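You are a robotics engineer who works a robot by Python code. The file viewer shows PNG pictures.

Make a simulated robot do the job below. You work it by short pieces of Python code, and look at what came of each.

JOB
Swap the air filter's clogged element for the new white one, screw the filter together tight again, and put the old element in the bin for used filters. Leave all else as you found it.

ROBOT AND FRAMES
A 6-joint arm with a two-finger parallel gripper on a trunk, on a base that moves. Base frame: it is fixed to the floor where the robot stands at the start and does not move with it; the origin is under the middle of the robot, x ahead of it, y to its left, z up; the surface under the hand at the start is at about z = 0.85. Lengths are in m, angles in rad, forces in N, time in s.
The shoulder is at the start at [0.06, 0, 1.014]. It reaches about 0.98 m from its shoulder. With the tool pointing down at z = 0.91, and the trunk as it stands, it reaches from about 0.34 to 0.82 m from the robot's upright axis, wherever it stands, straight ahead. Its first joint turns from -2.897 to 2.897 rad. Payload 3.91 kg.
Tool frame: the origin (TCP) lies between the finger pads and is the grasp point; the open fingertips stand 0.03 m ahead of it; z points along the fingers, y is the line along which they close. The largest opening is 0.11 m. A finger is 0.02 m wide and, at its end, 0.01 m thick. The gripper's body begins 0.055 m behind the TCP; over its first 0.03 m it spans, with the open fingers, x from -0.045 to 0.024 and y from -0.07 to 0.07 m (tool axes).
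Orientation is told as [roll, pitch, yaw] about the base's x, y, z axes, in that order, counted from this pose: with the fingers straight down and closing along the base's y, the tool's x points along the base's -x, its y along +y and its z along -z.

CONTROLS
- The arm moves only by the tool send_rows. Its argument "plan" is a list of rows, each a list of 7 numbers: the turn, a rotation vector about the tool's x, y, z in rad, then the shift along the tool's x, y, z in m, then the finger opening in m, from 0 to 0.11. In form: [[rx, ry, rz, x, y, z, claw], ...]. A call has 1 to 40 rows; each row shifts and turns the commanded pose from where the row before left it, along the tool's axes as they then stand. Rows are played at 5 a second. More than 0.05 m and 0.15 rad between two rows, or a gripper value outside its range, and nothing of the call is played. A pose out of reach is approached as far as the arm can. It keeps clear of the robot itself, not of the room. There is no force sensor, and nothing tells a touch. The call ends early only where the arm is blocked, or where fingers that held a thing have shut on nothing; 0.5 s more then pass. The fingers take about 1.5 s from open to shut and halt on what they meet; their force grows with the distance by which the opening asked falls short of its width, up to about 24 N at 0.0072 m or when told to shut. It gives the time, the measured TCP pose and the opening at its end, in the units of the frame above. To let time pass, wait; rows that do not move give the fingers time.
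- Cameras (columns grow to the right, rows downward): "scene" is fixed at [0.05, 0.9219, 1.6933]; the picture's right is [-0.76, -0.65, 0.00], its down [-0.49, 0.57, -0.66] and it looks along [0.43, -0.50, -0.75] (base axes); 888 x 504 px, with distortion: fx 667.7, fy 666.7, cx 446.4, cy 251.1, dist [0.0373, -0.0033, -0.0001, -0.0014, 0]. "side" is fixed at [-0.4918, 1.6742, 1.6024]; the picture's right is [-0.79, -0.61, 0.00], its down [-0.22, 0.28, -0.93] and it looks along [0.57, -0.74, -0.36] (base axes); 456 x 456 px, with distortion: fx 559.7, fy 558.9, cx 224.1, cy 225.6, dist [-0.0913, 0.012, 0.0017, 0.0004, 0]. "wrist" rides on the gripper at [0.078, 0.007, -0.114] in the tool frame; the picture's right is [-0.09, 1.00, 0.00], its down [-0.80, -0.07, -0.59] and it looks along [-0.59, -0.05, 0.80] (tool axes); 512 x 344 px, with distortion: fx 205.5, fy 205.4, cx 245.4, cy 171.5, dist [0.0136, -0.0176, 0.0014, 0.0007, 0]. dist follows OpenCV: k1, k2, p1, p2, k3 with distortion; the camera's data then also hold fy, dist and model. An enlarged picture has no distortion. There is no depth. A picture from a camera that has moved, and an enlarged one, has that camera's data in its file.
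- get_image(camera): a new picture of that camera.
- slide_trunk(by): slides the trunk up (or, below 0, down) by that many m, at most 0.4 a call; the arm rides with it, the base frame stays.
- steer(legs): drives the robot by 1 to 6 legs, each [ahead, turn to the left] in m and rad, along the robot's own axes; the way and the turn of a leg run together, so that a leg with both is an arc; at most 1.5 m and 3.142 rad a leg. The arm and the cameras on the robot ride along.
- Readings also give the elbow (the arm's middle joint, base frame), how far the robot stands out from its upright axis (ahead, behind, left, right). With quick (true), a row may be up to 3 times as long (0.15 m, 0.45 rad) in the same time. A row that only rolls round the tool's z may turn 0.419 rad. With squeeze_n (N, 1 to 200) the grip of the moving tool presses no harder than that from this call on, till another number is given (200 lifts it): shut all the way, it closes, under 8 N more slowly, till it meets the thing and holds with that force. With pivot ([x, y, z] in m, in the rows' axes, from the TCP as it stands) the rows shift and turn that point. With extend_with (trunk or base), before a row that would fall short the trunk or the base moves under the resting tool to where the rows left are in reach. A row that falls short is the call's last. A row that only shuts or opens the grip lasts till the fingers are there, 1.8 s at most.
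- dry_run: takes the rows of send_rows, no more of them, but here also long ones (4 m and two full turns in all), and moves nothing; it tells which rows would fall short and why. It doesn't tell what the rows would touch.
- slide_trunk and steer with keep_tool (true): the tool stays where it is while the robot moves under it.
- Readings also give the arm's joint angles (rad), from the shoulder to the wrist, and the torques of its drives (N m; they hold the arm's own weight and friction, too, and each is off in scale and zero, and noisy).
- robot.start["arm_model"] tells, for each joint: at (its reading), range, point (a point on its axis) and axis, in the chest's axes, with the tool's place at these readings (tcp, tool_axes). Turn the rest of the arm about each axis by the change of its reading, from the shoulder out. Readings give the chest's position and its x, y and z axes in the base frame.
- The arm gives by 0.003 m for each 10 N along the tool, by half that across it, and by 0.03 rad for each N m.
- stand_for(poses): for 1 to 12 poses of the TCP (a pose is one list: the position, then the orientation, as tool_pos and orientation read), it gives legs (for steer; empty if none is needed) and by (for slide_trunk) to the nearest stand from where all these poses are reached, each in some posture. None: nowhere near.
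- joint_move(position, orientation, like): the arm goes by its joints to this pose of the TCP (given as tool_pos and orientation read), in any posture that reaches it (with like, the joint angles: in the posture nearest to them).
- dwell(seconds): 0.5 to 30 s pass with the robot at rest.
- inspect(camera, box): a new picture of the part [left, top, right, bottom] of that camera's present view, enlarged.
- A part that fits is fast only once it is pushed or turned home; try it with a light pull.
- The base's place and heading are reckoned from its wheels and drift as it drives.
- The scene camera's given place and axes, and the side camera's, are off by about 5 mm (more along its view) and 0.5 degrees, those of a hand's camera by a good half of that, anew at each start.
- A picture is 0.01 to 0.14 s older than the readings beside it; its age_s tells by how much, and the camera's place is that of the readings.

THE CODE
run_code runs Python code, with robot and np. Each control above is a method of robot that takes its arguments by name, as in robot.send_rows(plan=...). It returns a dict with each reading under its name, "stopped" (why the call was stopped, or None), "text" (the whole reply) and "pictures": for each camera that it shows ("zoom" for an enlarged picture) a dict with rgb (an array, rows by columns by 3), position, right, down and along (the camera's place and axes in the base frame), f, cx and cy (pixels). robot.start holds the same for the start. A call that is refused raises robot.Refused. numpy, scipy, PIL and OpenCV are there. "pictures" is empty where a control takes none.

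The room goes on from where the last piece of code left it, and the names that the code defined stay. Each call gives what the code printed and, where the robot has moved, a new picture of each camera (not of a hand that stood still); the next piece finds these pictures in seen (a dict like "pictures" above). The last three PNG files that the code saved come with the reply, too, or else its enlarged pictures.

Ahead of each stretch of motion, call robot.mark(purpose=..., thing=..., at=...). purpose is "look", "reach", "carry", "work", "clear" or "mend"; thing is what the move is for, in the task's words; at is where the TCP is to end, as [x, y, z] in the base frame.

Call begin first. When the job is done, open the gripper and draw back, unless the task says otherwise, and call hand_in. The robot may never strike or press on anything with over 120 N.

Request:
begin()

```text
The code runs in /workdir/runs/start0.
t: 0.0
tool_pos: [0.3581, 0.2377, 1.195]
orientation: [0.0, 0.001, 0.0]
gripper_width: 0.1101
joint angles: [-0.674, -0.072, 0.0, 1.784, 0.0, 1.428, 0.674]
joint torques: [-0.16, -8.72, -0.51, -8.45, -0.09, 0.02, -0.04]
elbow: [0.0667, 0.0068, 1.4166]
trunk travel left (down, up): [-0.439, 0.171]
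robot x, y, heading: [-0.0013, 0.0018, 0.001]
stands out: [0.412, 0.26, 0.308, 0.263]
chest position: [-0.0002, 0.0001, 1.0141]
chest axes: [[1.0, 0.0, 0.0], [0.0, 1.0, 0.0], [0.0, 0.0, 1.0]]
at 0 s; pictures: scene, wrist, side
```

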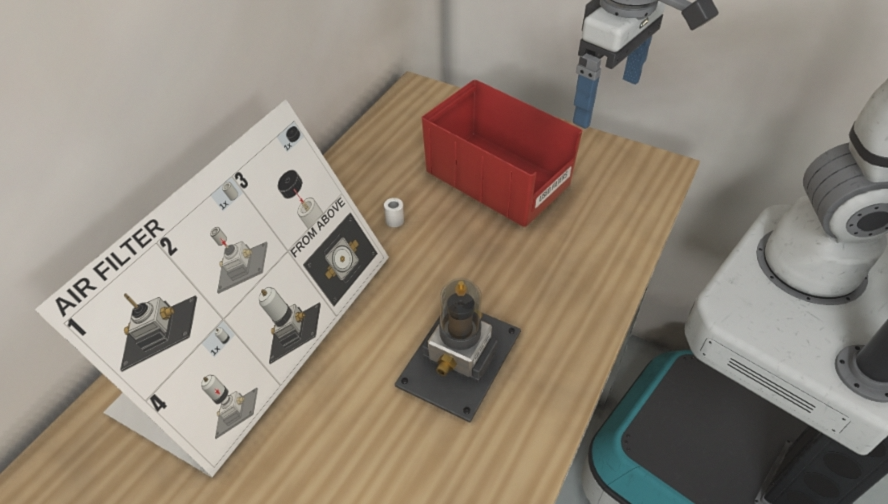

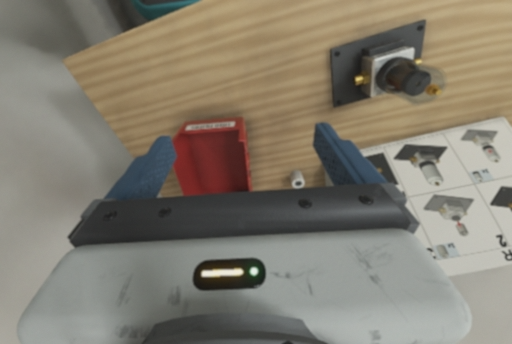

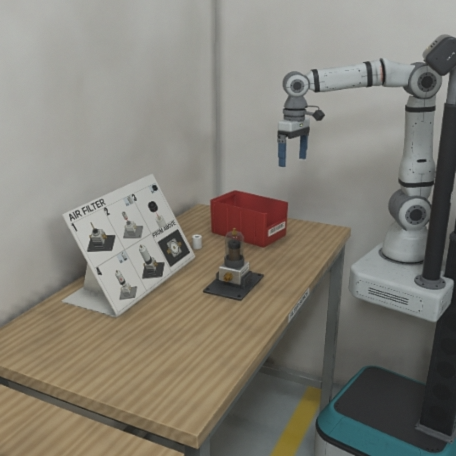

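```python
print(robot.start.keys())
print(robot.start['arm_model'])
r=robot.inspect(camera='scene',box=[30,90,400,480])
r=robot.inspect(camera='scene',box=[380,265,540,425])
r=robot.inspect(camera='side',box=[180,215,280,315])
print(r['text'])
print({k:(v if k!='rgb' else v.shape) for k,v in r['pictures']['zoom'].items()})
```

```text
dict_keys(['stopped', 'text', 't', 'tool_pos', 'orientation', 'gripper_width', 'joint angles', 'joint torques', 'elbow', 'trunk travel left (down, up)', 'robot x, y, heading', 'stands out', 'chest position', 'chest axes', 'pictures', 'arm_model'])
{'at': [-0.67335, -0.07138, 0.0, 1.78442, 0.0, 1.42855, 0.67335], 'range': [[-2.86234, 2.86234], [-1.46608, 2.05949], [0.0, 0.0], [0.03491, 2.56563], [-2.86234, 2.86234], [-2.00713, 2.00713], [-3.00197, 3.00197]], 'point': [[0.06, 0.0, -0.1598], [0.06, 0.0, 0.0002], [0.0533, -0.0054, 0.1198], [0.0671, 0.0057, 0.4018], [0.163, 0.0821, 0.4225], [0.3576, 0.2374, 0.3868], [0.3576, 0.2374, 0.3168]], 'axis': [[0.0, 0.0, -1.0], [-0.6236, 0.7817, 0.0], [0.0, 0.0, 0.0], [-0.6236, 0.7817, 0.0], [0.7738, 0.6173, -0.1418], [-0.6237, 0.7817, -0.0001], [0.0, -0.0001, -1.0]], 'slides': [False, False, False, False, False, False, False], 'tcp': [0.3576, 0.2374, 0.1818], 'tool_axes': [[-1.0, -0.0001, 0.0], [-0.0001, 1.0, -0.0001], [0.0, -0.0001, -1.0]]}
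4.54 times; it has an f, cx and cy of its own
{'position': array([-0.4918,  1.6742,  1.6024]), 'right': array([-0.7917, -0.6109,  0.    ]), 'down': array([-0.2191,  0.284 , -0.9335]), 'along': array([ 0.5702, -0.7391, -0.3586]), 'f': 2542.5, 'cx': 200.9, 'cy': 48.4, 'age_s': 0.067, 'rgb': (456, 456, 3)}
at 0 s; pictures: 002_zoom.png, 003_zoom.png, 004_zoom.png
```

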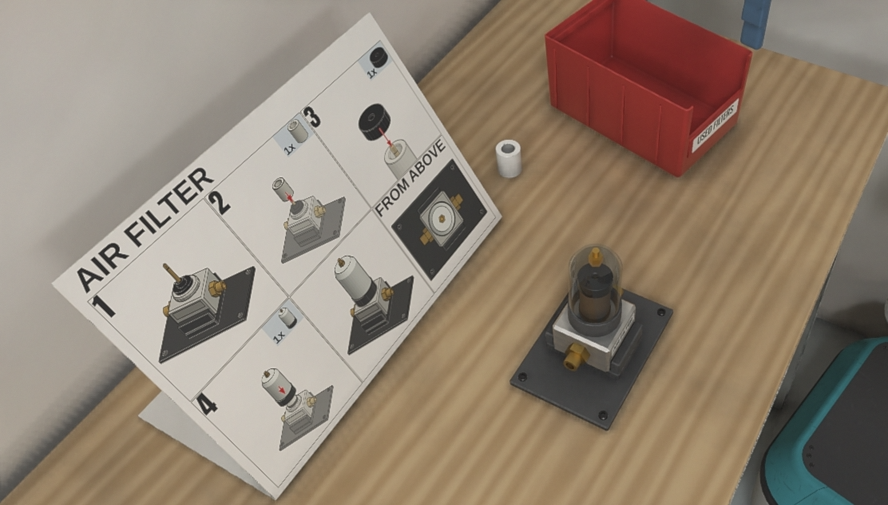

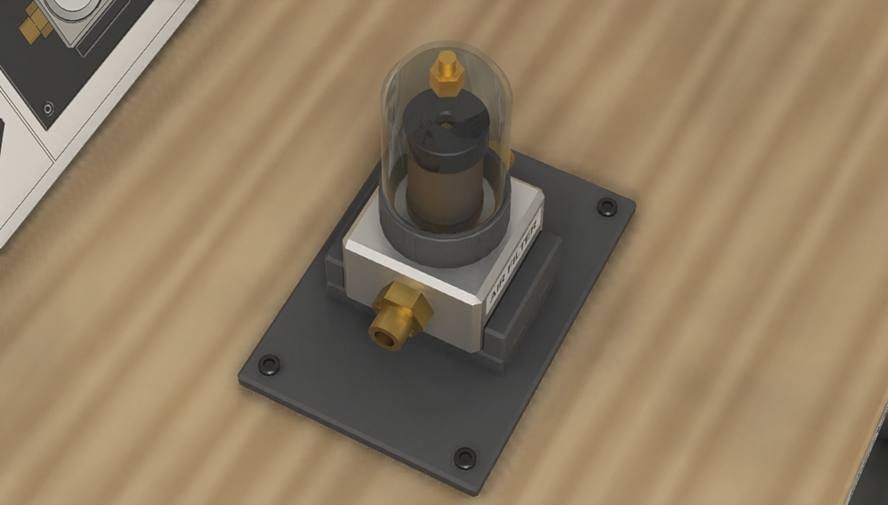

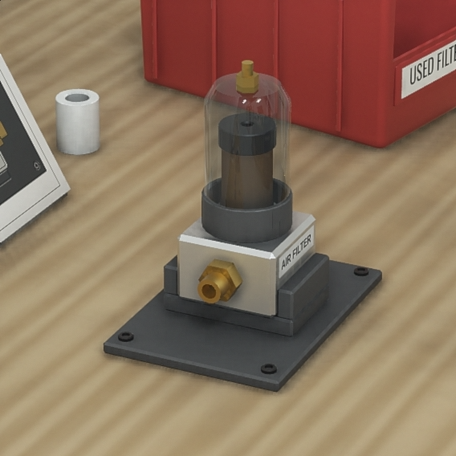

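```python
from PIL import Image
import cv2
def zoom(cam,box,name=None):
    r=robot.inspect(camera=cam,box=box)
    p=r['pictures']['zoom']
    if name: Image.fromarray(p['rgb']).save(name)
    return p
a=zoom('scene',[60,230,260,380],'a.png')
b=zoom('scene',[190,110,380,300],'b.png')
c=zoom('scene',[150,280,340,450],'c.png')
```

```text
at 0 s; pictures: a.png, b.png, c.png
```

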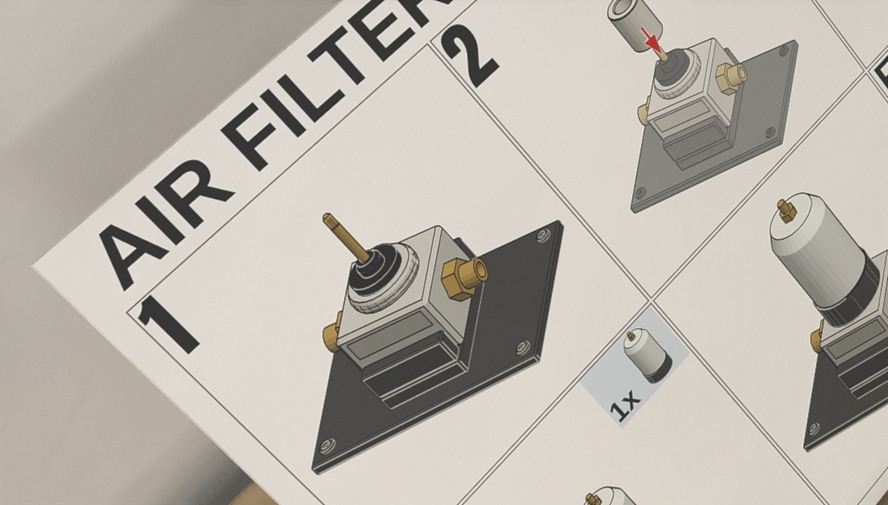

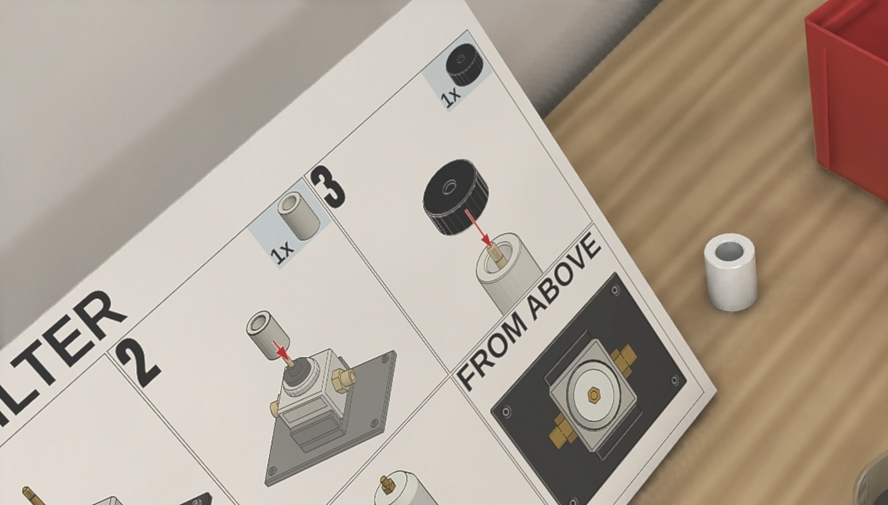

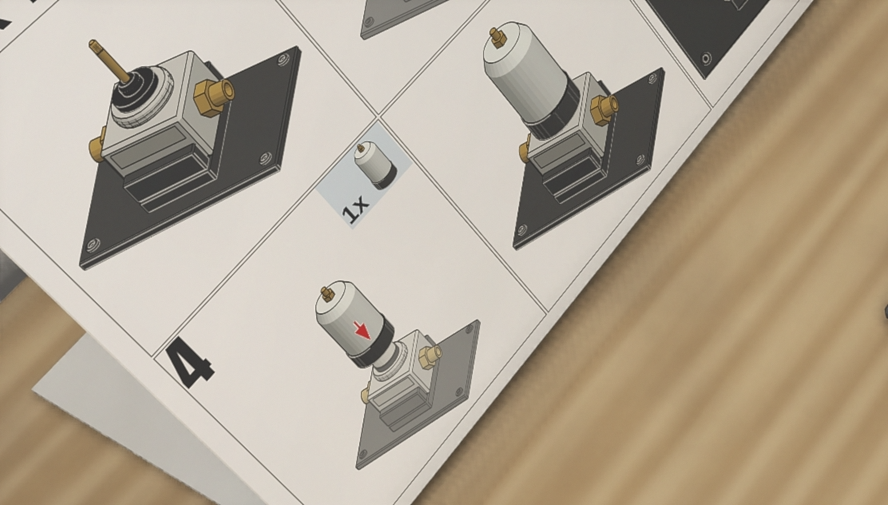

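```python
Z={}
Z['s0']=zoom('scene',[380,270,540,425],'a.png')
Z['d0']=zoom('side',[195,220,275,305],'b.png')
Z['w0']=zoom('wrist',[320,10,460,115],'c.png')
for k,p in Z.items(): print(k,{k:(v if k!='rgb' else v.shape) for k,v in p.items()})
for k,p in robot.start['pictures'].items(): print(k,{k:(v if k!='rgb' else v.shape) for k,v in p.items()})
```

```text
s0 {'position': array([0.05  , 0.9219, 1.6933]), 'right': array([-0.7637, -0.6455,  0.    ]), 'down': array([-0.4851,  0.5739, -0.6598]), 'along': array([ 0.4259, -0.5039, -0.7514]), 'f': 2177.4, 'cx': 399.4, 'cy': -61.9, 'age_s': 0.091, 'rgb': (505, 888, 3)}
d0 {'position': array([-0.4918,  1.6742,  1.6024]), 'right': array([-0.7917, -0.6109,  0.    ]), 'down': array([-0.2191,  0.284 , -0.9335]), 'along': array([ 0.5702, -0.7391, -0.3586]), 'f': 2993.0, 'cx': 169.7, 'cy': 30.0, 'age_s': 0.067, 'rgb': (456, 456, 3)}
w0 {'position': array([0.2794, 0.2441, 1.3092]), 'right': array([ 0.0882,  0.9961, -0.0011]), 'down': array([ 0.8017, -0.0703,  0.5936]), 'along': array([ 0.5913, -0.0533, -0.8047]), 'f': 636.4, 'cx': -203.5, 'cy': 520.4, 'age_s': 0.039, 'rgb': (346, 512, 3)}
scene {'position': array([0.05  , 0.9219, 1.6933]), 'right': array([-0.7637, -0.6455,  0.    ]), 'down': array([-0.4851,  0.5739, -0.6598]), 'along': array([ 0.4259, -0.5039, -0.7514]), 'f': 667.7, 'cx': 446.4, 'cy': 251.1, 'fy': 666.7, 'dist': array([ 0.0373, -0.0033, -0.0001, -0.0014,  0.    ]), 'model': 'radial', 'age_s': 0.091, 'rgb': (504, 888, 3)}
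wrist {'position': array([0.2794, 0.2441, 1.3092]), 'right': array([ 0.0882,  0.9961, -0.0011]), 'down': array([ 0.8017, -0.0703,  0.5936]), 'along': array([ 0.5913, -0.0533, -0.8047]), 'f': 205.5, 'cx': 245.4, 'cy': 171.5, 'fy': 205.4, 'dist': array([ 0.0136, -0.0176,  0.0014,  0.0007,  0.    ]), 'model': 'radial', 'age_s': 0.039, 'rgb': (344, 512, 3)}
side {'position': array([-0.4918,  1.6742,  1.6024]), 'right': array([-0.7917, -0.6109,  0.    ]), 'down': array([-0.2191,  0.284 , -0.9335]), 'along': array([ 0.5702, -0.7391, -0.3586]), 'f': 559.7, 'cx': 224.1, 'cy': 225.6, 'fy': 558.9, 'dist': array([-0.0913,  0.012 ,  0.0017,  0.0004,  0.    ]), 'model': 'radial', 'age_s': 0.067, 'rgb': (456, 456, 3)}
at 0 s; pictures: a.png, b.png, c.png
```

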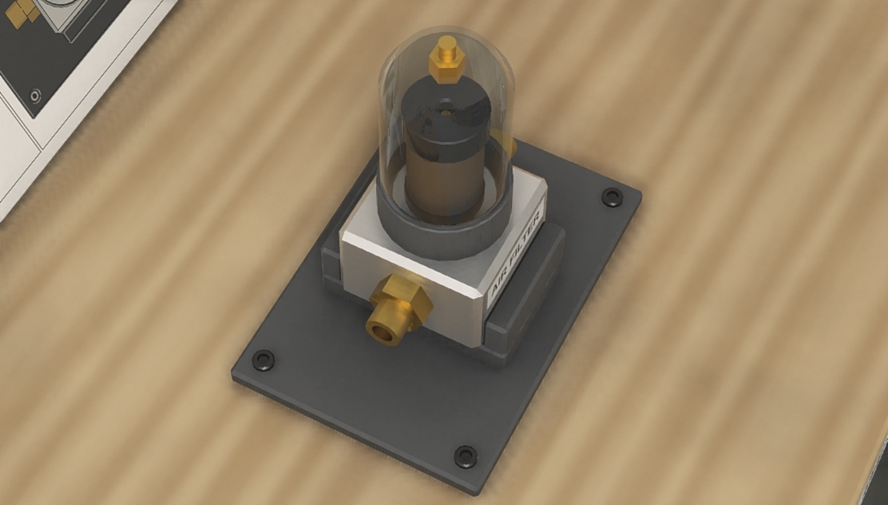

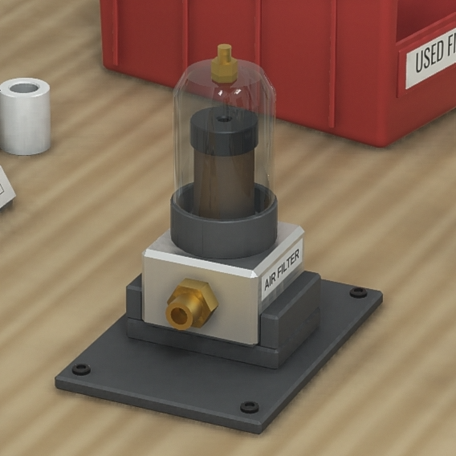

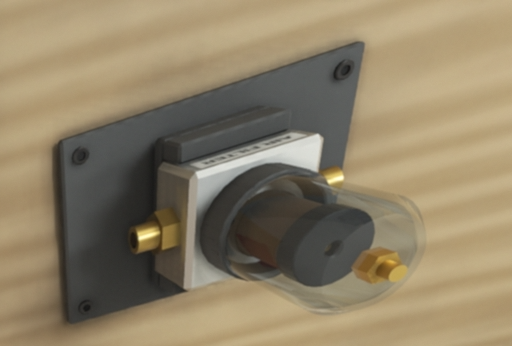

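```python
from scipy.spatial.transform import Rotation as Rot
from scipy.optimize import least_squares
def camR(p): return np.array([p['right'],p['down'],p['along']]).T
def ray(p,uv):
    if 'dist' in p:
        K=np.array([[p['f'],0,p['cx']],[0,p['fy'],p['cy']],[0,0,1]])
        x,y=cv2.undistortPoints(np.array([[uv]],float),K,np.array(p['dist']))[0,0]
    else:
        x,y=(uv[0]-p['cx'])/p['f'],(uv[1]-p['cy'])/p['f']
    d=camR(p)@np.array([x,y,1]);return np.array(p['position']),d/np.linalg.norm(d)
def proj(p,X):
    X=np.atleast_2d(X);q=(X-p['position'])@camR(p)
    if 'dist' in p:
        K=np.array([[p['f'],0,p['cx']],[0,p['fy'],p['cy']],[0,0,1]])
        return cv2.projectPoints(q,np.zeros(3),np.zeros(3),K,np.array(p['dist']))[0][:,0]
    return np.c_[q[:,0]/q[:,2]*p['f']+p['cx'],q[:,1]/q[:,2]*p['f']+p['cy']]
def tri(obs):
    A=np.zeros((3,3));b=np.zeros(3);rs=[ray(p,uv) for p,uv in obs]
    for o,d in rs:
        M=np.eye(3)-np.outer(d,d);A+=M;b+=M@o
    X=np.linalg.solve(A,b)
    return X,[np.linalg.norm(np.cross(X-o,d)) for o,d in rs]
def onz(p,uv,z):
    o,d=ray(p,uv);return o+d*(z-o[2])/d[2]
np.set_printoptions(precision=4,suppress=True,linewidth=150)
s,d,w=Z['s0'],Z['d0'],Z['w0']
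pts={'A':[(s,(263,360)),(d,(81,370))],'B':[(s,(465,456)),(d,(249,406)),(w,(343,69))],'C':[(s,(612,197)),(d,(359,292)),(w,(80,156))],
'tip':[(s,(447,42)),(d,(224,46)),(w,(398,273))],'hole':[(s,(446,107)),(d,(224,119)),(w,(333,248))]}
for k,o in pts.items():
    print(k,*tri(o))
    if len(o)==3: print('   sd',tri(o[:2]),'\n   sw',tri([o[0],o[2]]),'\n   dw',tri(o[1:]))
Z['s1']=zoom('scene',[340,170,450,255],'a.png')
Z['d1']=zoom('side',[160,205,236,281],'b.png')
Z['w1']=zoom('wrist',[255,150,340,208],'c.png')
```

```text
A [0.4036 0.5921 0.872 ] [np.float64(0.0013604518571628964), np.float64(0.0013604518571629014)]
B [0.3158 0.5607 0.8599] [np.float64(0.005921117566737908), np.float64(0.005337492254891997), np.float64(0.0037077644640535904)]
   sd (array([0.3087, 0.5719, 0.873 ]), [np.float64(0.0011222451323574184), np.float64(0.0011222451323573846)]) 
   sw (array([0.3165, 0.5629, 0.8504]), [np.float64(0.0003033475884839161), np.float64(0.00030334758848387)]) 
   dw (array([0.317 , 0.5556, 0.8625]), [np.float64(0.0019550609395978472), np.float64(0.001955060939597892)])
C [0.3464 0.4155 0.8612] [np.float64(0.00549523998588915), np.float64(0.004430503386998318), np.float64(0.0027680953377792164)]
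   sd (array([0.3391, 0.4281, 0.873 ]), [np.float64(0.0014645919551094018), np.float64(0.0014645919551097744)]) 
   sw (array([0.3479, 0.4162, 0.8517]), [np.float64(6.274970494040785e-05), np.float64(6.274970494030264e-05)]) 
   dw (array([0.3469, 0.412 , 0.8642]), [np.float64(0.0009649710663706002), np.float64(0.0009649710663706317)])
tip [0.3801 0.4983 1.026 ] [np.float64(0.0045570049231636635), np.float64(0.004878650839213184), np.float64(0.003122175613624844)]
   sd (array([0.3728, 0.5095, 1.0364]), [np.float64(0.0013564552619181487), np.float64(0.0013564552619181277)]) 
   sw (array([0.3814, 0.5   , 1.0198]), [np.float64(0.0006279373855600122), np.float64(0.0006279373855602879)]) 
   dw (array([0.3801, 0.4941, 1.0283]), [np.float64(0.0024002890877426798), np.float64(0.0024002890877426386)])
hole [0.3796 0.4983 0.9844] [np.float64(0.00485712484239605), np.float64(0.004934230050240555), np.float64(0.0032457845058851773)]
   sd (array([0.3723, 0.5097, 0.9955]), [np.float64(0.0013404588122588343), np.float64(0.001340458812258747)]) 
   sw (array([0.381 , 0.4999, 0.9775]), [np.float64(0.0006412599003568081), np.float64(0.000641259900356624)]) 
   dw (array([0.3797, 0.4941, 0.9869]), [np.float64(0.0023498958239982293), np.float64(0.0023498958239983447)])
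at 0 s; pictures: a.png, b.png, c.png
```

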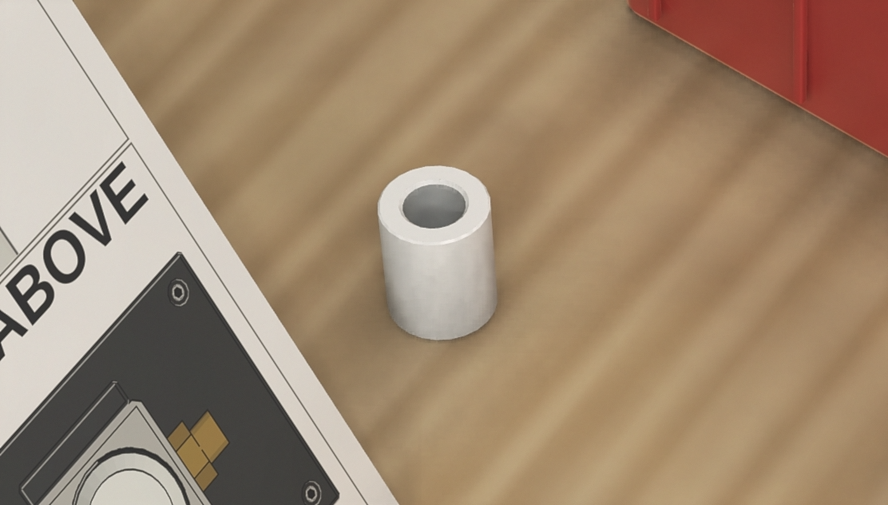

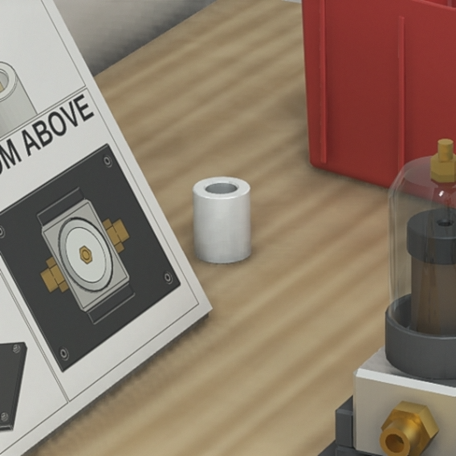

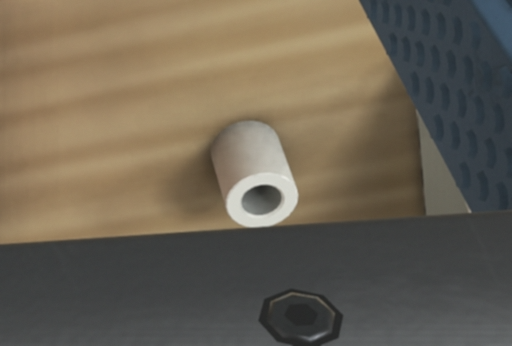

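```python
Z['sg']=zoom('scene',[550,10,680,135],'a.png')
Z['dg']=zoom('side',[255,100,331,176],'b.png')
Z['wg']=zoom('wrist',[100,100,400,230],'c.png')
print(robot.start['tool_pos'],robot.start['orientation'])
```

```text
[0.3581, 0.2377, 1.195] [0.0, 0.001, 0.0]
at 0 s; pictures: a.png, b.png, c.png
```

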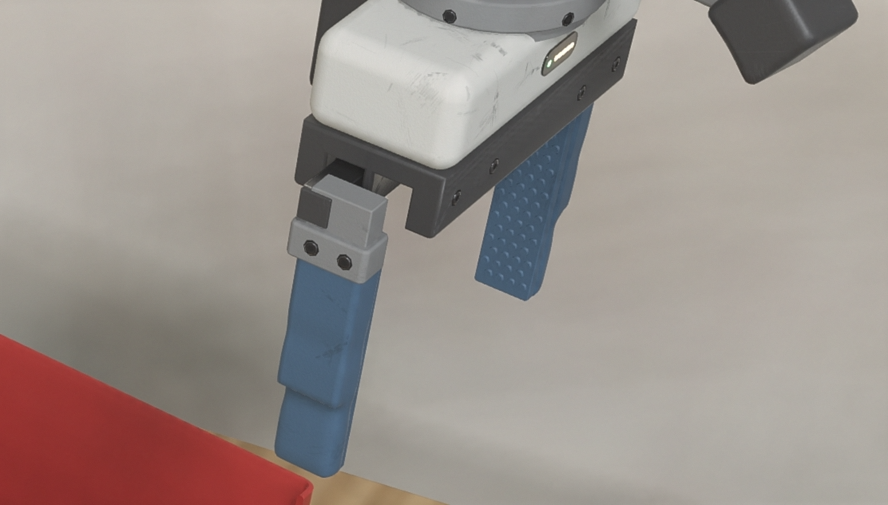

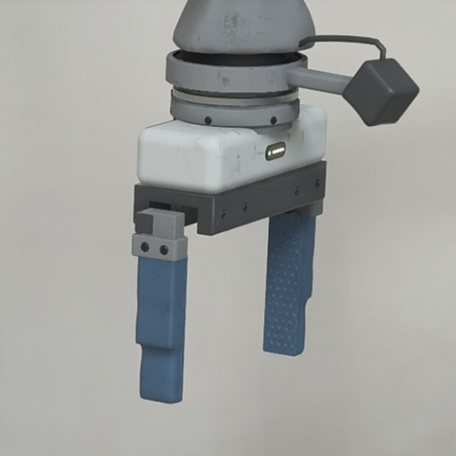

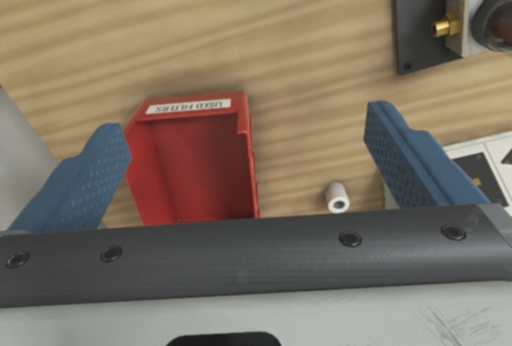

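```python
R0=np.diag([-1.,1,-1])
def Rof(o): return Rot.from_euler('xyz',o).as_matrix()@R0
def pose(r): return np.array(r['tool_pos']),Rof(r['orientation'])
P0,Rt0=pose(robot.start)
def fingerpts(wd):
    return np.array([[sx*0.01,sy*(wd/2+t),0.03] for sy in(1,-1) for sx,t in((1,0),(1,.01),(-1,.01),(-1,0))])
def overlay(p,X,name,sc=1,crop=None,col=(255,0,0)):
    im=cv2.resize(p['rgb'],None,fx=sc,fy=sc,interpolation=cv2.INTER_CUBIC).copy()
    if X is not None:
        for u,v in proj(p,X):
            cv2.circle(im,(int(round((u+.5)*sc-.5)),int(round((v+.5)*sc-.5))),1,col,-1)
    if crop: im=im[int(crop[1]*sc):int(crop[3]*sc),int(crop[0]*sc):int(crop[2]*sc)]
    Image.fromarray(im).save(name)
F=fingerpts(0.11)@Rt0.T+P0
overlay(Z['sg'],F,'a.png',2,(250,100,700,505));overlay(Z['dg'],F,'b.png',3,(100,130,400,430));overlay(Z['wg'],F,'c.png',2)
```

```text
at 0 s; pictures: a.png, b.png, c.png
```

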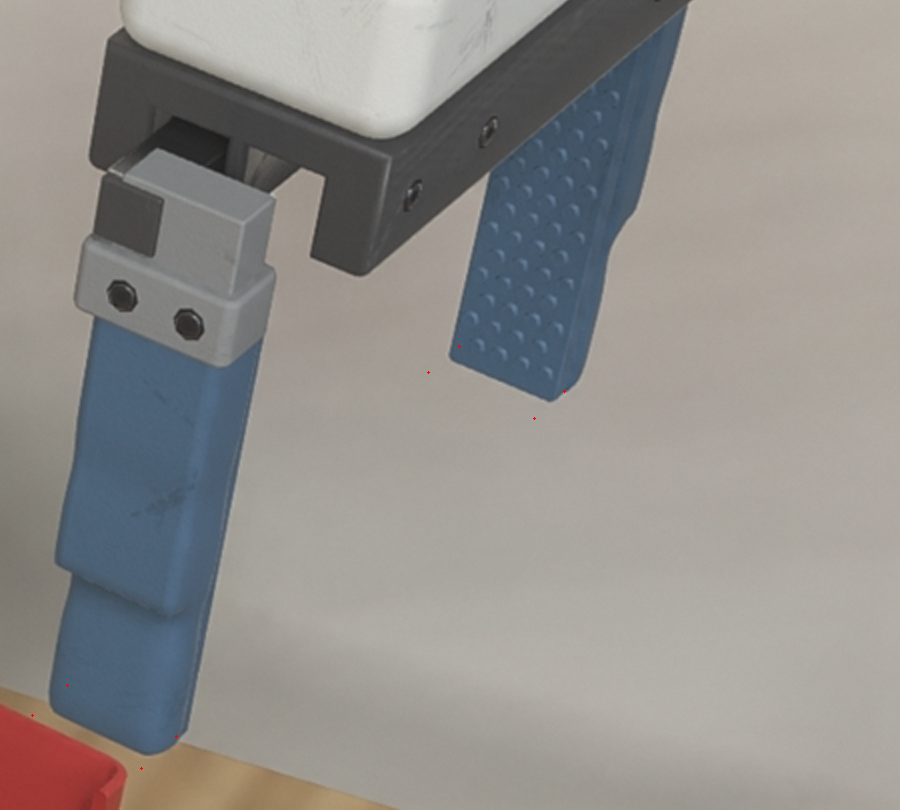

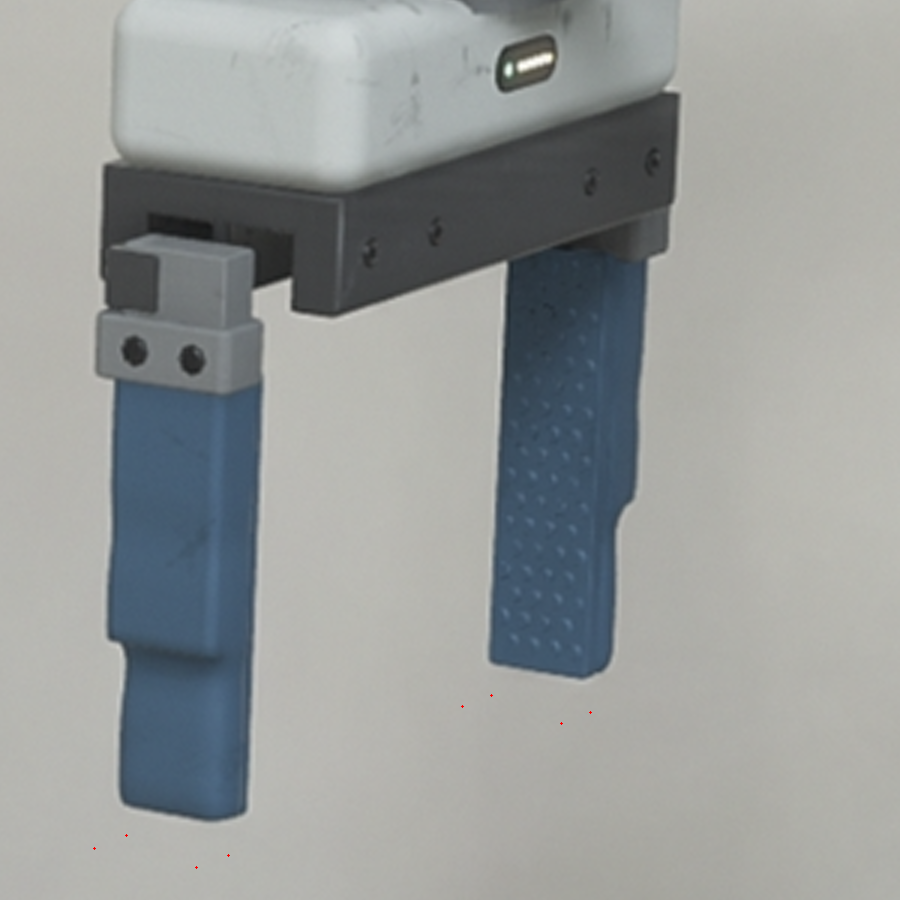

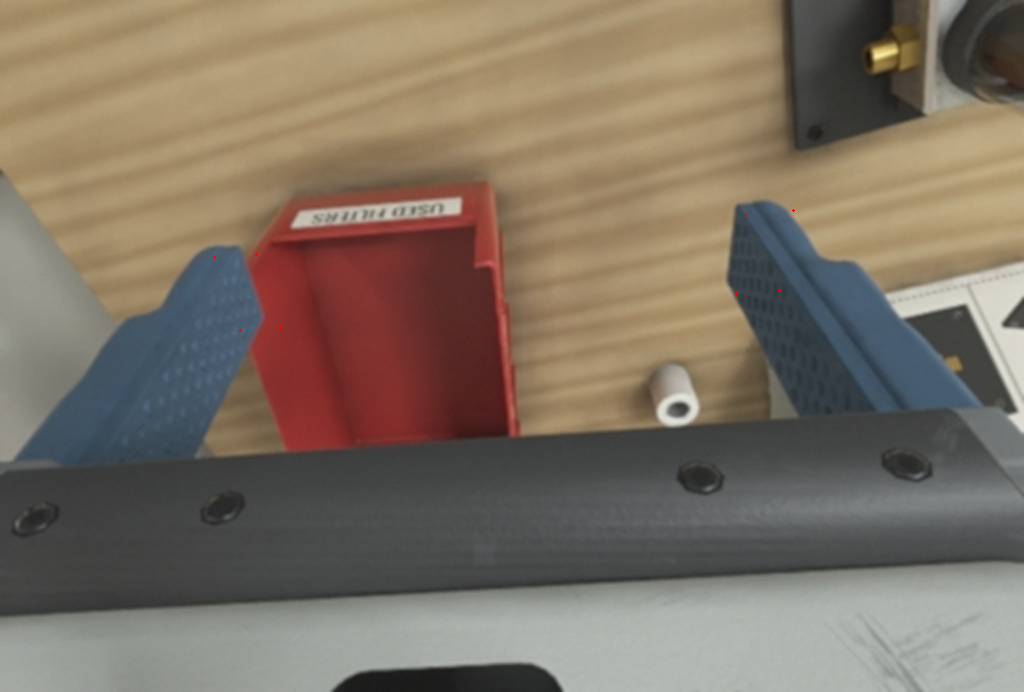

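```python
Z['sb']=zoom('scene',[390,60,710,240],'a.png')
Z['db']=zoom('side',[200,170,300,270],'b.png')
Z['wb']=zoom('wrist',[160,105,280,200],'c.png')
```

```text
at 0 s; pictures: a.png, b.png, c.png
```

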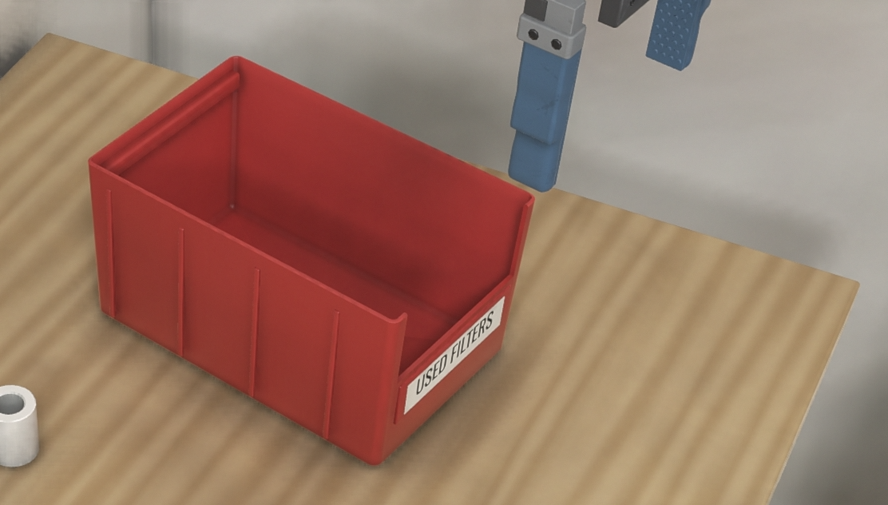

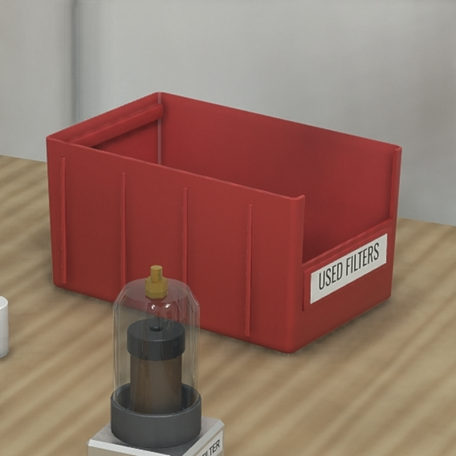

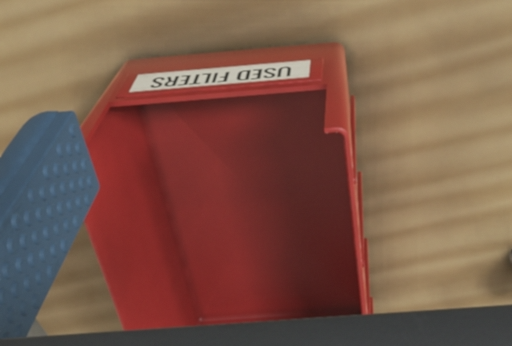

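```python
OBS=[]  # (cam, pic, name, uv, sigma_px, toolpose or None)
def add(cam,p,dct,sig=1.5,tp=None):
    for k,uv in dct.items(): OBS.append((cam,p,k,np.array(uv,float),sig,tp))
def un(uv,sc,off=(0,0)): return ((uv[0]+.5)/sc-.5+off[0],(uv[1]+.5)/sc-.5+off[1])
add('scene',Z['s0'],dict(A=(263,360),B=(465,456),C=(612,197),tip=(447,42),hole=(446,107)))
add('side',Z['d0'],dict(A=(81,369),B=(249,405),C=(359,291),tip=(224,46),hole=(224,119)))
add('wrist',Z['w0'],dict(B=(344,69),C=(80,156),tip=(398,273),hole=(333,248)))
add('scene',Z['s1'],dict(new=(434.5,204.5)),2);add('side',Z['d1'],dict(new=(221.5,187.5)));add('wrist',Z['w1'],dict(new=(262,200)),2)
add('scene',Z['sb'],dict(L1=(408,387),L2=(404,415),L3=(504.5,296),L4=(500,324),b1=(90,160),b2=(237,57),b3=(534,196),b4=(397,322)))
add('side',Z['db'],dict(L1=(311,274),L2=(310,304),L3=(387,233),L4=(386,263),b1=(47,138),b2=(160,92),b3=(401,147),b4=(297,199)))
add('wrist',Z['wb'],dict(L1=(309,77),L2=(311,60),L3=(129,92),L4=(138,75)))
tp0=(P0,Rt0,0.1101)
add('scene',Z['sg'],{'f--':(475,279),'f+-':(526.5,301.5),'r+b':(457,197),'r+a':(494.5,165.5),'r-a':(582,93),'r-b':(617,64),'s-+':(311,247.5),'s++':(344.5,262),'led':(549,63)},1.5,tp0)
add('side',Z['dg'],{k:un(v,3,(100,130)) for k,v in {'f--':(490,662),'f+-':(587,679),'r+b':(370,252),'r+a':(435,231),'r-a':(591,182),'r-b':(653,161),'s-+':(134,350),'s++':(192,359),'led':(509,70)}.items()},1.0,tp0)
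add('wrist',Z['wg'],{k:un(v,2) for k,v in {'r-b':(36,518),'r-a':(222,507),'r+a':(700,477),'r+b':(907,464),'f++':(737,205),'f-+':(727,281),'f+-':(241,247),'f--':(264,317)}.items()},1.0,tp0)
add('wrist',robot.start['pictures']['wrist'],{'led':(254,271)},1.0,tp0)
CAMS=['scene','side','wrist']
def corr(p,c):
    R=camR(p);q=dict(p);R2=R@Rot.from_rotvec(c[:3]).as_matrix()
    q['position']=np.array(p['position'])+R@c[3:];q['right'],q['down'],q['along']=R2.T;return q
def toolpt(k,g,wd):
    sg=lambda ch:1 if ch=='+' else -1
    if k[0]=='f': return np.array([sg(k[1])*0.0097,sg(k[2])*wd/2,0.03+g[10]])
    if k[0]=='r': return np.array([g[0],sg(k[1])*(g[1] if k[2]=='a' else g[2]),g[3]])
    if k[0]=='s': return np.array([sg(k[1])*g[4],sg(k[2])*(wd/2+g[5]),g[6]])
    if k=='led': return g[7:10]
CC={c:np.zeros(6) for c in CAMS};W={}
G=np.array([0.024,0.028,0.05,-0.065,0.006,0.017,-0.05,0.024,0.007,-0.1,0])
def bundle(extra=None,verbose=True):
    global G
    names=sorted({o[2] for o in OBS if o[5] is None})
    for n in names:
        if n not in W: W[n]=tri([(corr(o[1],CC[o[0]]),o[3]) for o in OBS if o[2]==n and o[5] is None])[0]
    x0=np.r_[np.concatenate([CC[c] for c in CAMS]),G,np.concatenate([W[n] for n in names])]
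    ng=len(G)
    def unpack(x): return {c:x[6*i:6*i+6] for i,c in enumerate(CAMS)},x[18:18+ng],{n:x[18+ng+3*i:21+ng+3*i] for i,n in enumerate(names)}
    def res(x):
        cc,g,ww=unpack(x);out=[]
        for cam,p,k,uv,sig,tp in OBS:
            X=ww[k] if tp is None else tp[0]+tp[1]@toolpt(k,g,tp[2])
            out+=list((proj(corr(p,cc[cam]),X)[0]-uv)/sig)
        for c in CAMS:
            f=0.6 if c=='wrist' else 1
            out+=list(cc[c]/(f*np.array([.007,.007,.007,.004,.004,.008])))
        out.append(g[10]/0.0007)
        out+=[(ww['A'][2]-ww['B'][2])/0.0003,(ww['C'][2]-ww['B'][2])/0.0003]+list((ww['tip'][:2]-ww['hole'][:2])/0.0003)
        if extra: out+=list(extra(cc,g,ww))
        return np.array(out)
    sol=least_squares(res,x0,x_scale=0.003)
    cc,G,ww=unpack(sol.x);CC.update(cc);W.update(ww)
    sd=np.sqrt(np.diag(np.linalg.inv(sol.jac.T@sol.jac)));_,_,wsd=unpack(sd)
    if verbose:
        print('rms',np.sqrt(np.mean(sol.fun**2)));print(CC);print('G',G)
        for n in names: print(n,W[n],wsd[n])
        for i,o in enumerate(OBS):
            if np.abs(sol.fun[2*i:2*i+2]).max()>1.5: print('big',o[0],o[2],sol.fun[2*i:2*i+2]*o[4])
bundle()
```

```text
rms 0.3540141471961911
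{'scene': array([ 0.0026, -0.0012,  0.001 ,  0.0016,  0.0004,  0.0159]), 'side': array([-0.0032, -0.0024, -0.0006,  0.0008,  0.0018,  0.0059]), 'wrist': array([0.0004, 0.0009, 0.0009, 0.0028, 0.0023, 0.0011])}
G [ 0.0228  0.0251  0.0457 -0.0634  0.0055  0.0167 -0.0481  0.0241  0.0065 -0.0872 -0.0001]
A [0.4135 0.5824 0.8586] [0.0015 0.0015 0.0016]
B [0.3185 0.5615 0.8586] [0.0012 0.0013 0.0016]
C [0.3493 0.4169 0.8586] [0.0011 0.0011 0.0016]
L1 [0.457  0.2087 0.9094] [0.0012 0.0011 0.0019]
L2 [0.4568 0.2089 0.8858] [0.0013 0.0012 0.0019]
L3 [0.4571 0.104  0.9101] [0.0014 0.0016 0.0021]
L4 [0.4572 0.1034 0.8858] [0.0014 0.0016 0.0022]
b1 [0.6911 0.227  0.9714] [0.0032 0.0034 0.0029]
b2 [0.6879 0.0853 0.9737] [0.0036 0.0044 0.0032]
b3 [0.4609 0.0822 0.9731] [0.0022 0.0036 0.0027]
b4 [0.4584 0.2281 0.9734] [0.0019 0.0028 0.0024]
hole [0.382  0.4996 0.9822] [0.0008 0.001  0.0013]
new [0.6445 0.3564 0.8879] [0.0017 0.0012 0.0019]
tip [0.3821 0.4997 1.0238] [0.0008 0.001  0.0012]
at 0 s; pictures: none, as the robot has not moved
```

```python
def C(cam,p): return corr(p,CC[cam])
def rz(p,uv,ax):
    # closest approach of a ray to the vertical axis: radius, z
    o,d=ray(p,uv);t=np.dot(np.array(ax[:2])-o[:2],d[:2])/np.dot(d[:2],d[:2]);X=o+t*d
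    return round(float(np.linalg.norm(X[:2]-ax[:2])),4),round(float(X[2]),4)
def front(p,uv,ax,r):
    o,d=ray(p,uv);a=np.dot(d[:2],d[:2]);e=o[:2]-ax[:2];b=np.dot(e,d[:2]);c=np.dot(e,e)-r*r
    t=(-b-np.sqrt(b*b-a*c))/a;return round(float((o+t*d)[2]),4)
AX=W['hole'].copy();d=C('side',Z['d0']);s=C('scene',Z['s0'])
for n,uv in dict(bowlL=(173,100),bowlR=(276,100),ringL=(170,215),ringR=(277,215),nutL=(190,130),nutR=(258,130),elL=(194,180),elR=(254,180),topL=(188,68),topR=(260,68)).items(): print(n,rz(d,uv,AX))
print('ring bottom',front(d,(224,259),AX,.029),'ring top',front(d,(224,222),AX,.029),'nut bottom',front(d,(224,156),AX,.018),'nut top',front(d,(224,134),AX,.018))
d1=C('side',Z['d1']);s1=C('scene',Z['s1']);N=W['new']
print('new',rz(s1,(378,206),N),rz(s1,(491,204),N),rz(s1,(402,206),N),rz(s1,(466,206),N),front(s1,(441,340),N,.016),front(d1,(222,263),N,.016),front(d1,(222,198),N,.016))
sp=C('scene',robot.start['pictures']['scene']);dp=C('side',robot.start['pictures']['side'])
for a,b in [((287,100),(153,174)),((36,309),(62,213)),((389,258),(195,257)),((212,477),(116,317)),((699,160),(351,228))]: print(tri([(sp,a),(dp,b)]))
print('edge',onz(sp,(555,500),.85),onz(sp,(630,330),.85))
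```

```text
bowlL (0.0268, 0.9933)
bowlR (0.0275, 0.9937)
ringL (0.0284, 0.9266)
ringR (0.0289, 0.9271)
nutL (0.0178, 0.976)
nutR (0.0182, 0.9763)
elL (0.0156, 0.947)
elR (0.0164, 0.9473)
topL (0.0189, 1.0114)
topR (0.0189, 1.0117)
ring bottom 0.9144 ring top 0.9359 nut bottom 0.9689 nut top 0.9815
new (0.016, 0.8894) (0.016, 0.8866) (0.0092, 0.8884) (0.0089, 0.8864) 0.8487 0.8492 0.8885
(array([0.7371, 0.4567, 1.1114]), [np.float64(0.00028442094969441183), np.float64(0.00028442094969431653)])
(array([0.6544, 0.8683, 1.1149]), [np.float64(0.0019398335882394367), np.float64(0.0019398335882393728)])
(array([0.5915, 0.4278, 0.8523]), [np.float64(0.0007716896809775427), np.float64(0.0007716896809773714)])
(array([0.5116, 0.8385, 0.849 ]), [np.float64(0.0012763154769917218), np.float64(0.0012763154769916318)])
(array([ 0.316 , -0.1335,  0.8448]), [np.float64(0.0007318456306003173), np.float64(0.0007318456306005203)])
edge [0.1597 0.5823 0.85  ] [0.2174 0.2969 0.85  ]
at 0 s; pictures: none, as the robot has not moved
```

```python
from scipy.interpolate import PchipInterpolator
CMD=dict(p=np.array([0.3576,0.2374,1.1955]),R=R0.copy(),yaw=0.0,w=0.11)
LOG=[]
def Ry(y): return Rot.from_euler('z',y).as_matrix()@R0
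def rows_for(states):
    p,R=CMD['p'].copy(),CMD['R'].copy();rows=[]
    for s in states:
        R2=Ry(s[3]);rv=Rot.from_matrix(R.T@R2).as_rotvec();t=R.T@(np.array(s[:3])-p)
        rows.append([round(float(v),6) for v in (*rv,*t,s[4])]);p,R=np.array(s[:3]),R2
    return rows
def cur(): return np.r_[CMD['p'],CMD['yaw'],CMD['w']]
def path(wps,v=0.035,wv=0.14):
    S=np.array([cur()]+[np.array(w,float) for w in wps])
    d=np.maximum(np.maximum(np.linalg.norm(np.diff(S[:,:3],axis=0),axis=1)/v,np.abs(np.diff(S[:,3]))/wv),1e-3)
    T=np.r_[0,np.cumsum(d)];f=PchipInterpolator(T,S);tt=np.linspace(0,T[-1],600);Q=f(tt)
    c=np.r_[0,np.cumsum(np.maximum(np.linalg.norm(np.diff(Q[:,:3],axis=0),axis=1)/v,np.abs(np.diff(Q[:,3]))/wv)+1e-9)]
    n=max(int(np.ceil(c[-1]+1.3)),3);wt=np.ones(n);wt[0]=.55;wt[-1]=.35;wt[-2]=.8
    return [f(np.interp(u,c,tt)) for u in np.cumsum(wt)/wt.sum()*c[-1]]
def show(r):
    o=np.array(r['orientation']);dy=(o[2]-CMD['yaw']+np.pi)%(2*np.pi)-np.pi
    print('t',r['t'],'pos',r['tool_pos'],'err mm',np.round((np.array(r['tool_pos'])-CMD['p'])*1000,1),'rp',o[:2],'yaw %.3f dyaw %.3f'%(CMD['yaw'],dy),'w',r['gripper_width'],'q7',r['joint angles'][6],'tq',r['joint torques'],'STOP' if r['stopped'] else '',r['stopped'] or '')
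def play(states,**kw):
    global last
    r=robot.send_rows(plan=rows_for(states),**kw);s=states[-1]
    CMD.update(p=np.array(s[:3],float),yaw=float(s[3]),R=Ry(s[3]),w=float(s[4]));last=r;LOG.append((cur(),{k:v for k,v in r.items() if k!='pictures'}));show(r);return r
st=path([[0.380,0.47,1.12,-1.55,0.09],[0.382,0.4997,1.07,-1.85,0.085]])
print(len(st),robot.dry_run(plan=rows_for(st))['text'])
robot.mark(purpose='reach',thing="the air filter's bowl",at=[0.382,0.4997,0.982])
r=play(st);print(r['text'])
```

```text
15 every row is in reach
t 3.5 pos [0.3817, 0.4997, 1.069] err mm [-0.3  0.  -1. ] rp [0.002 0.001] yaw -1.850 dyaw -0.001 w 0.085 q7 2.85 tq [0.47, -21.09, -0.13, -8.44, -0.06, 0.01, -0.11]  
t: 3.5
tool_pos: [0.3817, 0.4997, 1.069]
orientation: [0.002, 0.001, -1.851]
gripper_width: 0.085
joint angles: [-1.0, 0.511, 0.0, 1.349, -0.002, 1.279, 2.85]
joint torques: [0.47, -21.09, -0.13, -8.44, -0.06, 0.01, -0.11]
elbow: [0.1831, 0.1897, 1.3433]
joints allow a turn about the tool's z of: [0.175, -5.76]
trunk travel left (down, up): [-0.439, 0.171]
robot x, y, heading: [-0.0013, 0.0018, 0.001]
stands out: [0.442, 0.26, 0.6, 0.263]
chest position: [-0.0003, -0.0, 1.0142]
chest axes: [[1.0, 0.0, 0.0001], [0.0, 1.0, 0.0], [-0.0001, 0.0, 1.0]]
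at 4 s; pictures: scene, wrist, side
```

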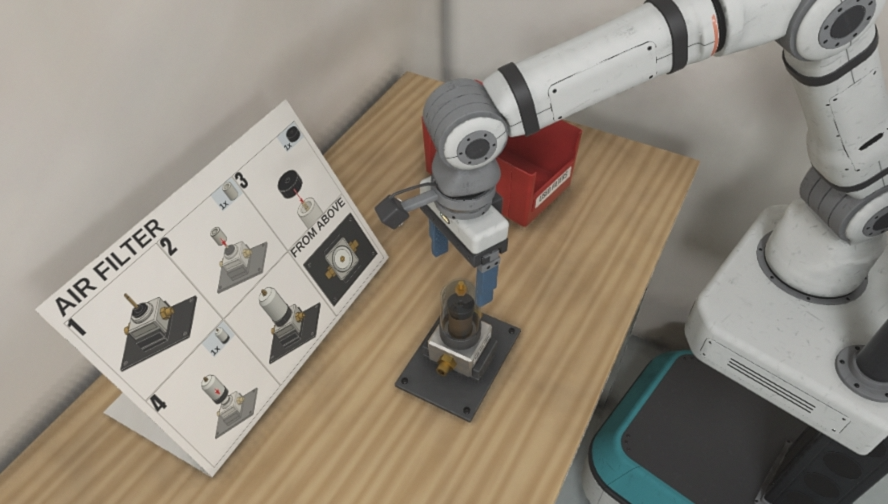

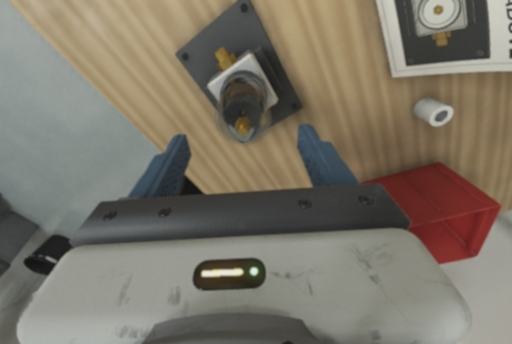

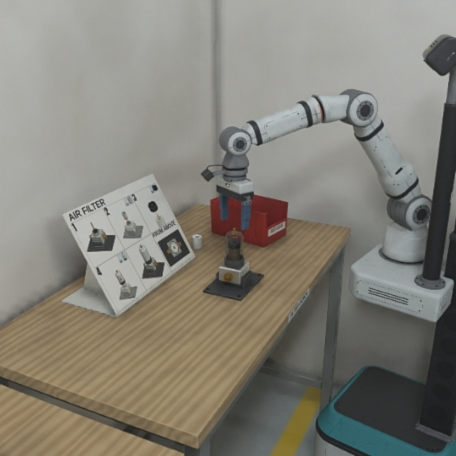

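```python
tp1=(*pose(last),last['gripper_width'])
Z['w2']=zoom('wrist',[160,0,320,150]);Z['s2']=zoom('scene',[400,190,540,320]);Z['d2']=zoom('side',[195,165,271,241]);Z['w2n']=zoom('wrist',[385,80,475,140])
def tpts(tp,ks): return np.array([tp[0]+tp[1]@toolpt(k,G,tp[2]) for k in ks])
ks=['f++','f+-','f-+','f--','r+a','r+b','r-a','r-b','led','s+-','s--']
overlay(C('wrist',Z['w2']),np.r_[[W[k] for k in('A','B','C','tip','hole')],tpts(tp1,ks)],'a.png',2)
overlay(C('scene',Z['s2']),tpts(tp1,ks),'b.png',2,(250,30,650,505))
overlay(C('side',Z['d2']),tpts(tp1,ks),'c.png',2)
print(proj(C('wrist',Z['w2']),np.array([W[k] for k in('A','B','C','tip','hole')]))*2+.5)
print(dict(zip(ks,(proj(C('scene',Z['s2']),tpts(tp1,ks))-[250,30])*2+.5)))
print(dict(zip(ks,(proj(C('side',Z['d2']),tpts(tp1,ks)))*2+.5)))
```

```text
[[522.406   41.2716]
 [259.0233 266.1777]
 [526.7167 631.5165]
 [520.9156 605.8729]
 [522.8401 524.3113]]
{'f++': array([125.5414, 461.649 ]), 'f+-': array([425.4627, 806.7094]), 'f-+': array([223.7517, 412.3971]), 'f--': array([526.6981, 751.581 ]), 'r+a': array([108.4115, 159.9059]), 'r+b': array([33.4575, 77.7858]), 'r-a': array([300.5286, 370.3906]), 'r-b': array([383.6643, 461.4747]), 'led': array([169.8815, 124.4607]), 's+-': array([535.1183, 540.5152]), 's--': array([597.7769, 507.5293])}
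{'f++': array([332.4281, 659.2144]), 'f+-': array([551.6519, 765.8646]), 'f-+': array([398.0529, 642.4178]), 'f--': array([618.4846, 747.6272]), 'r+a': array([331.0024, 312.2331]), 'r+b': array([278.7206, 290.2618]), 'r-a': array([462.8204, 367.6294]), 'r-b': array([518.9081, 391.2001]), 'led': array([374.8783, 232.8622]), 's+-': array([617.0228, 457.699 ]), 's--': array([656.051 , 448.2358])}
at 4 s; pictures: a.png, b.png, c.png
```

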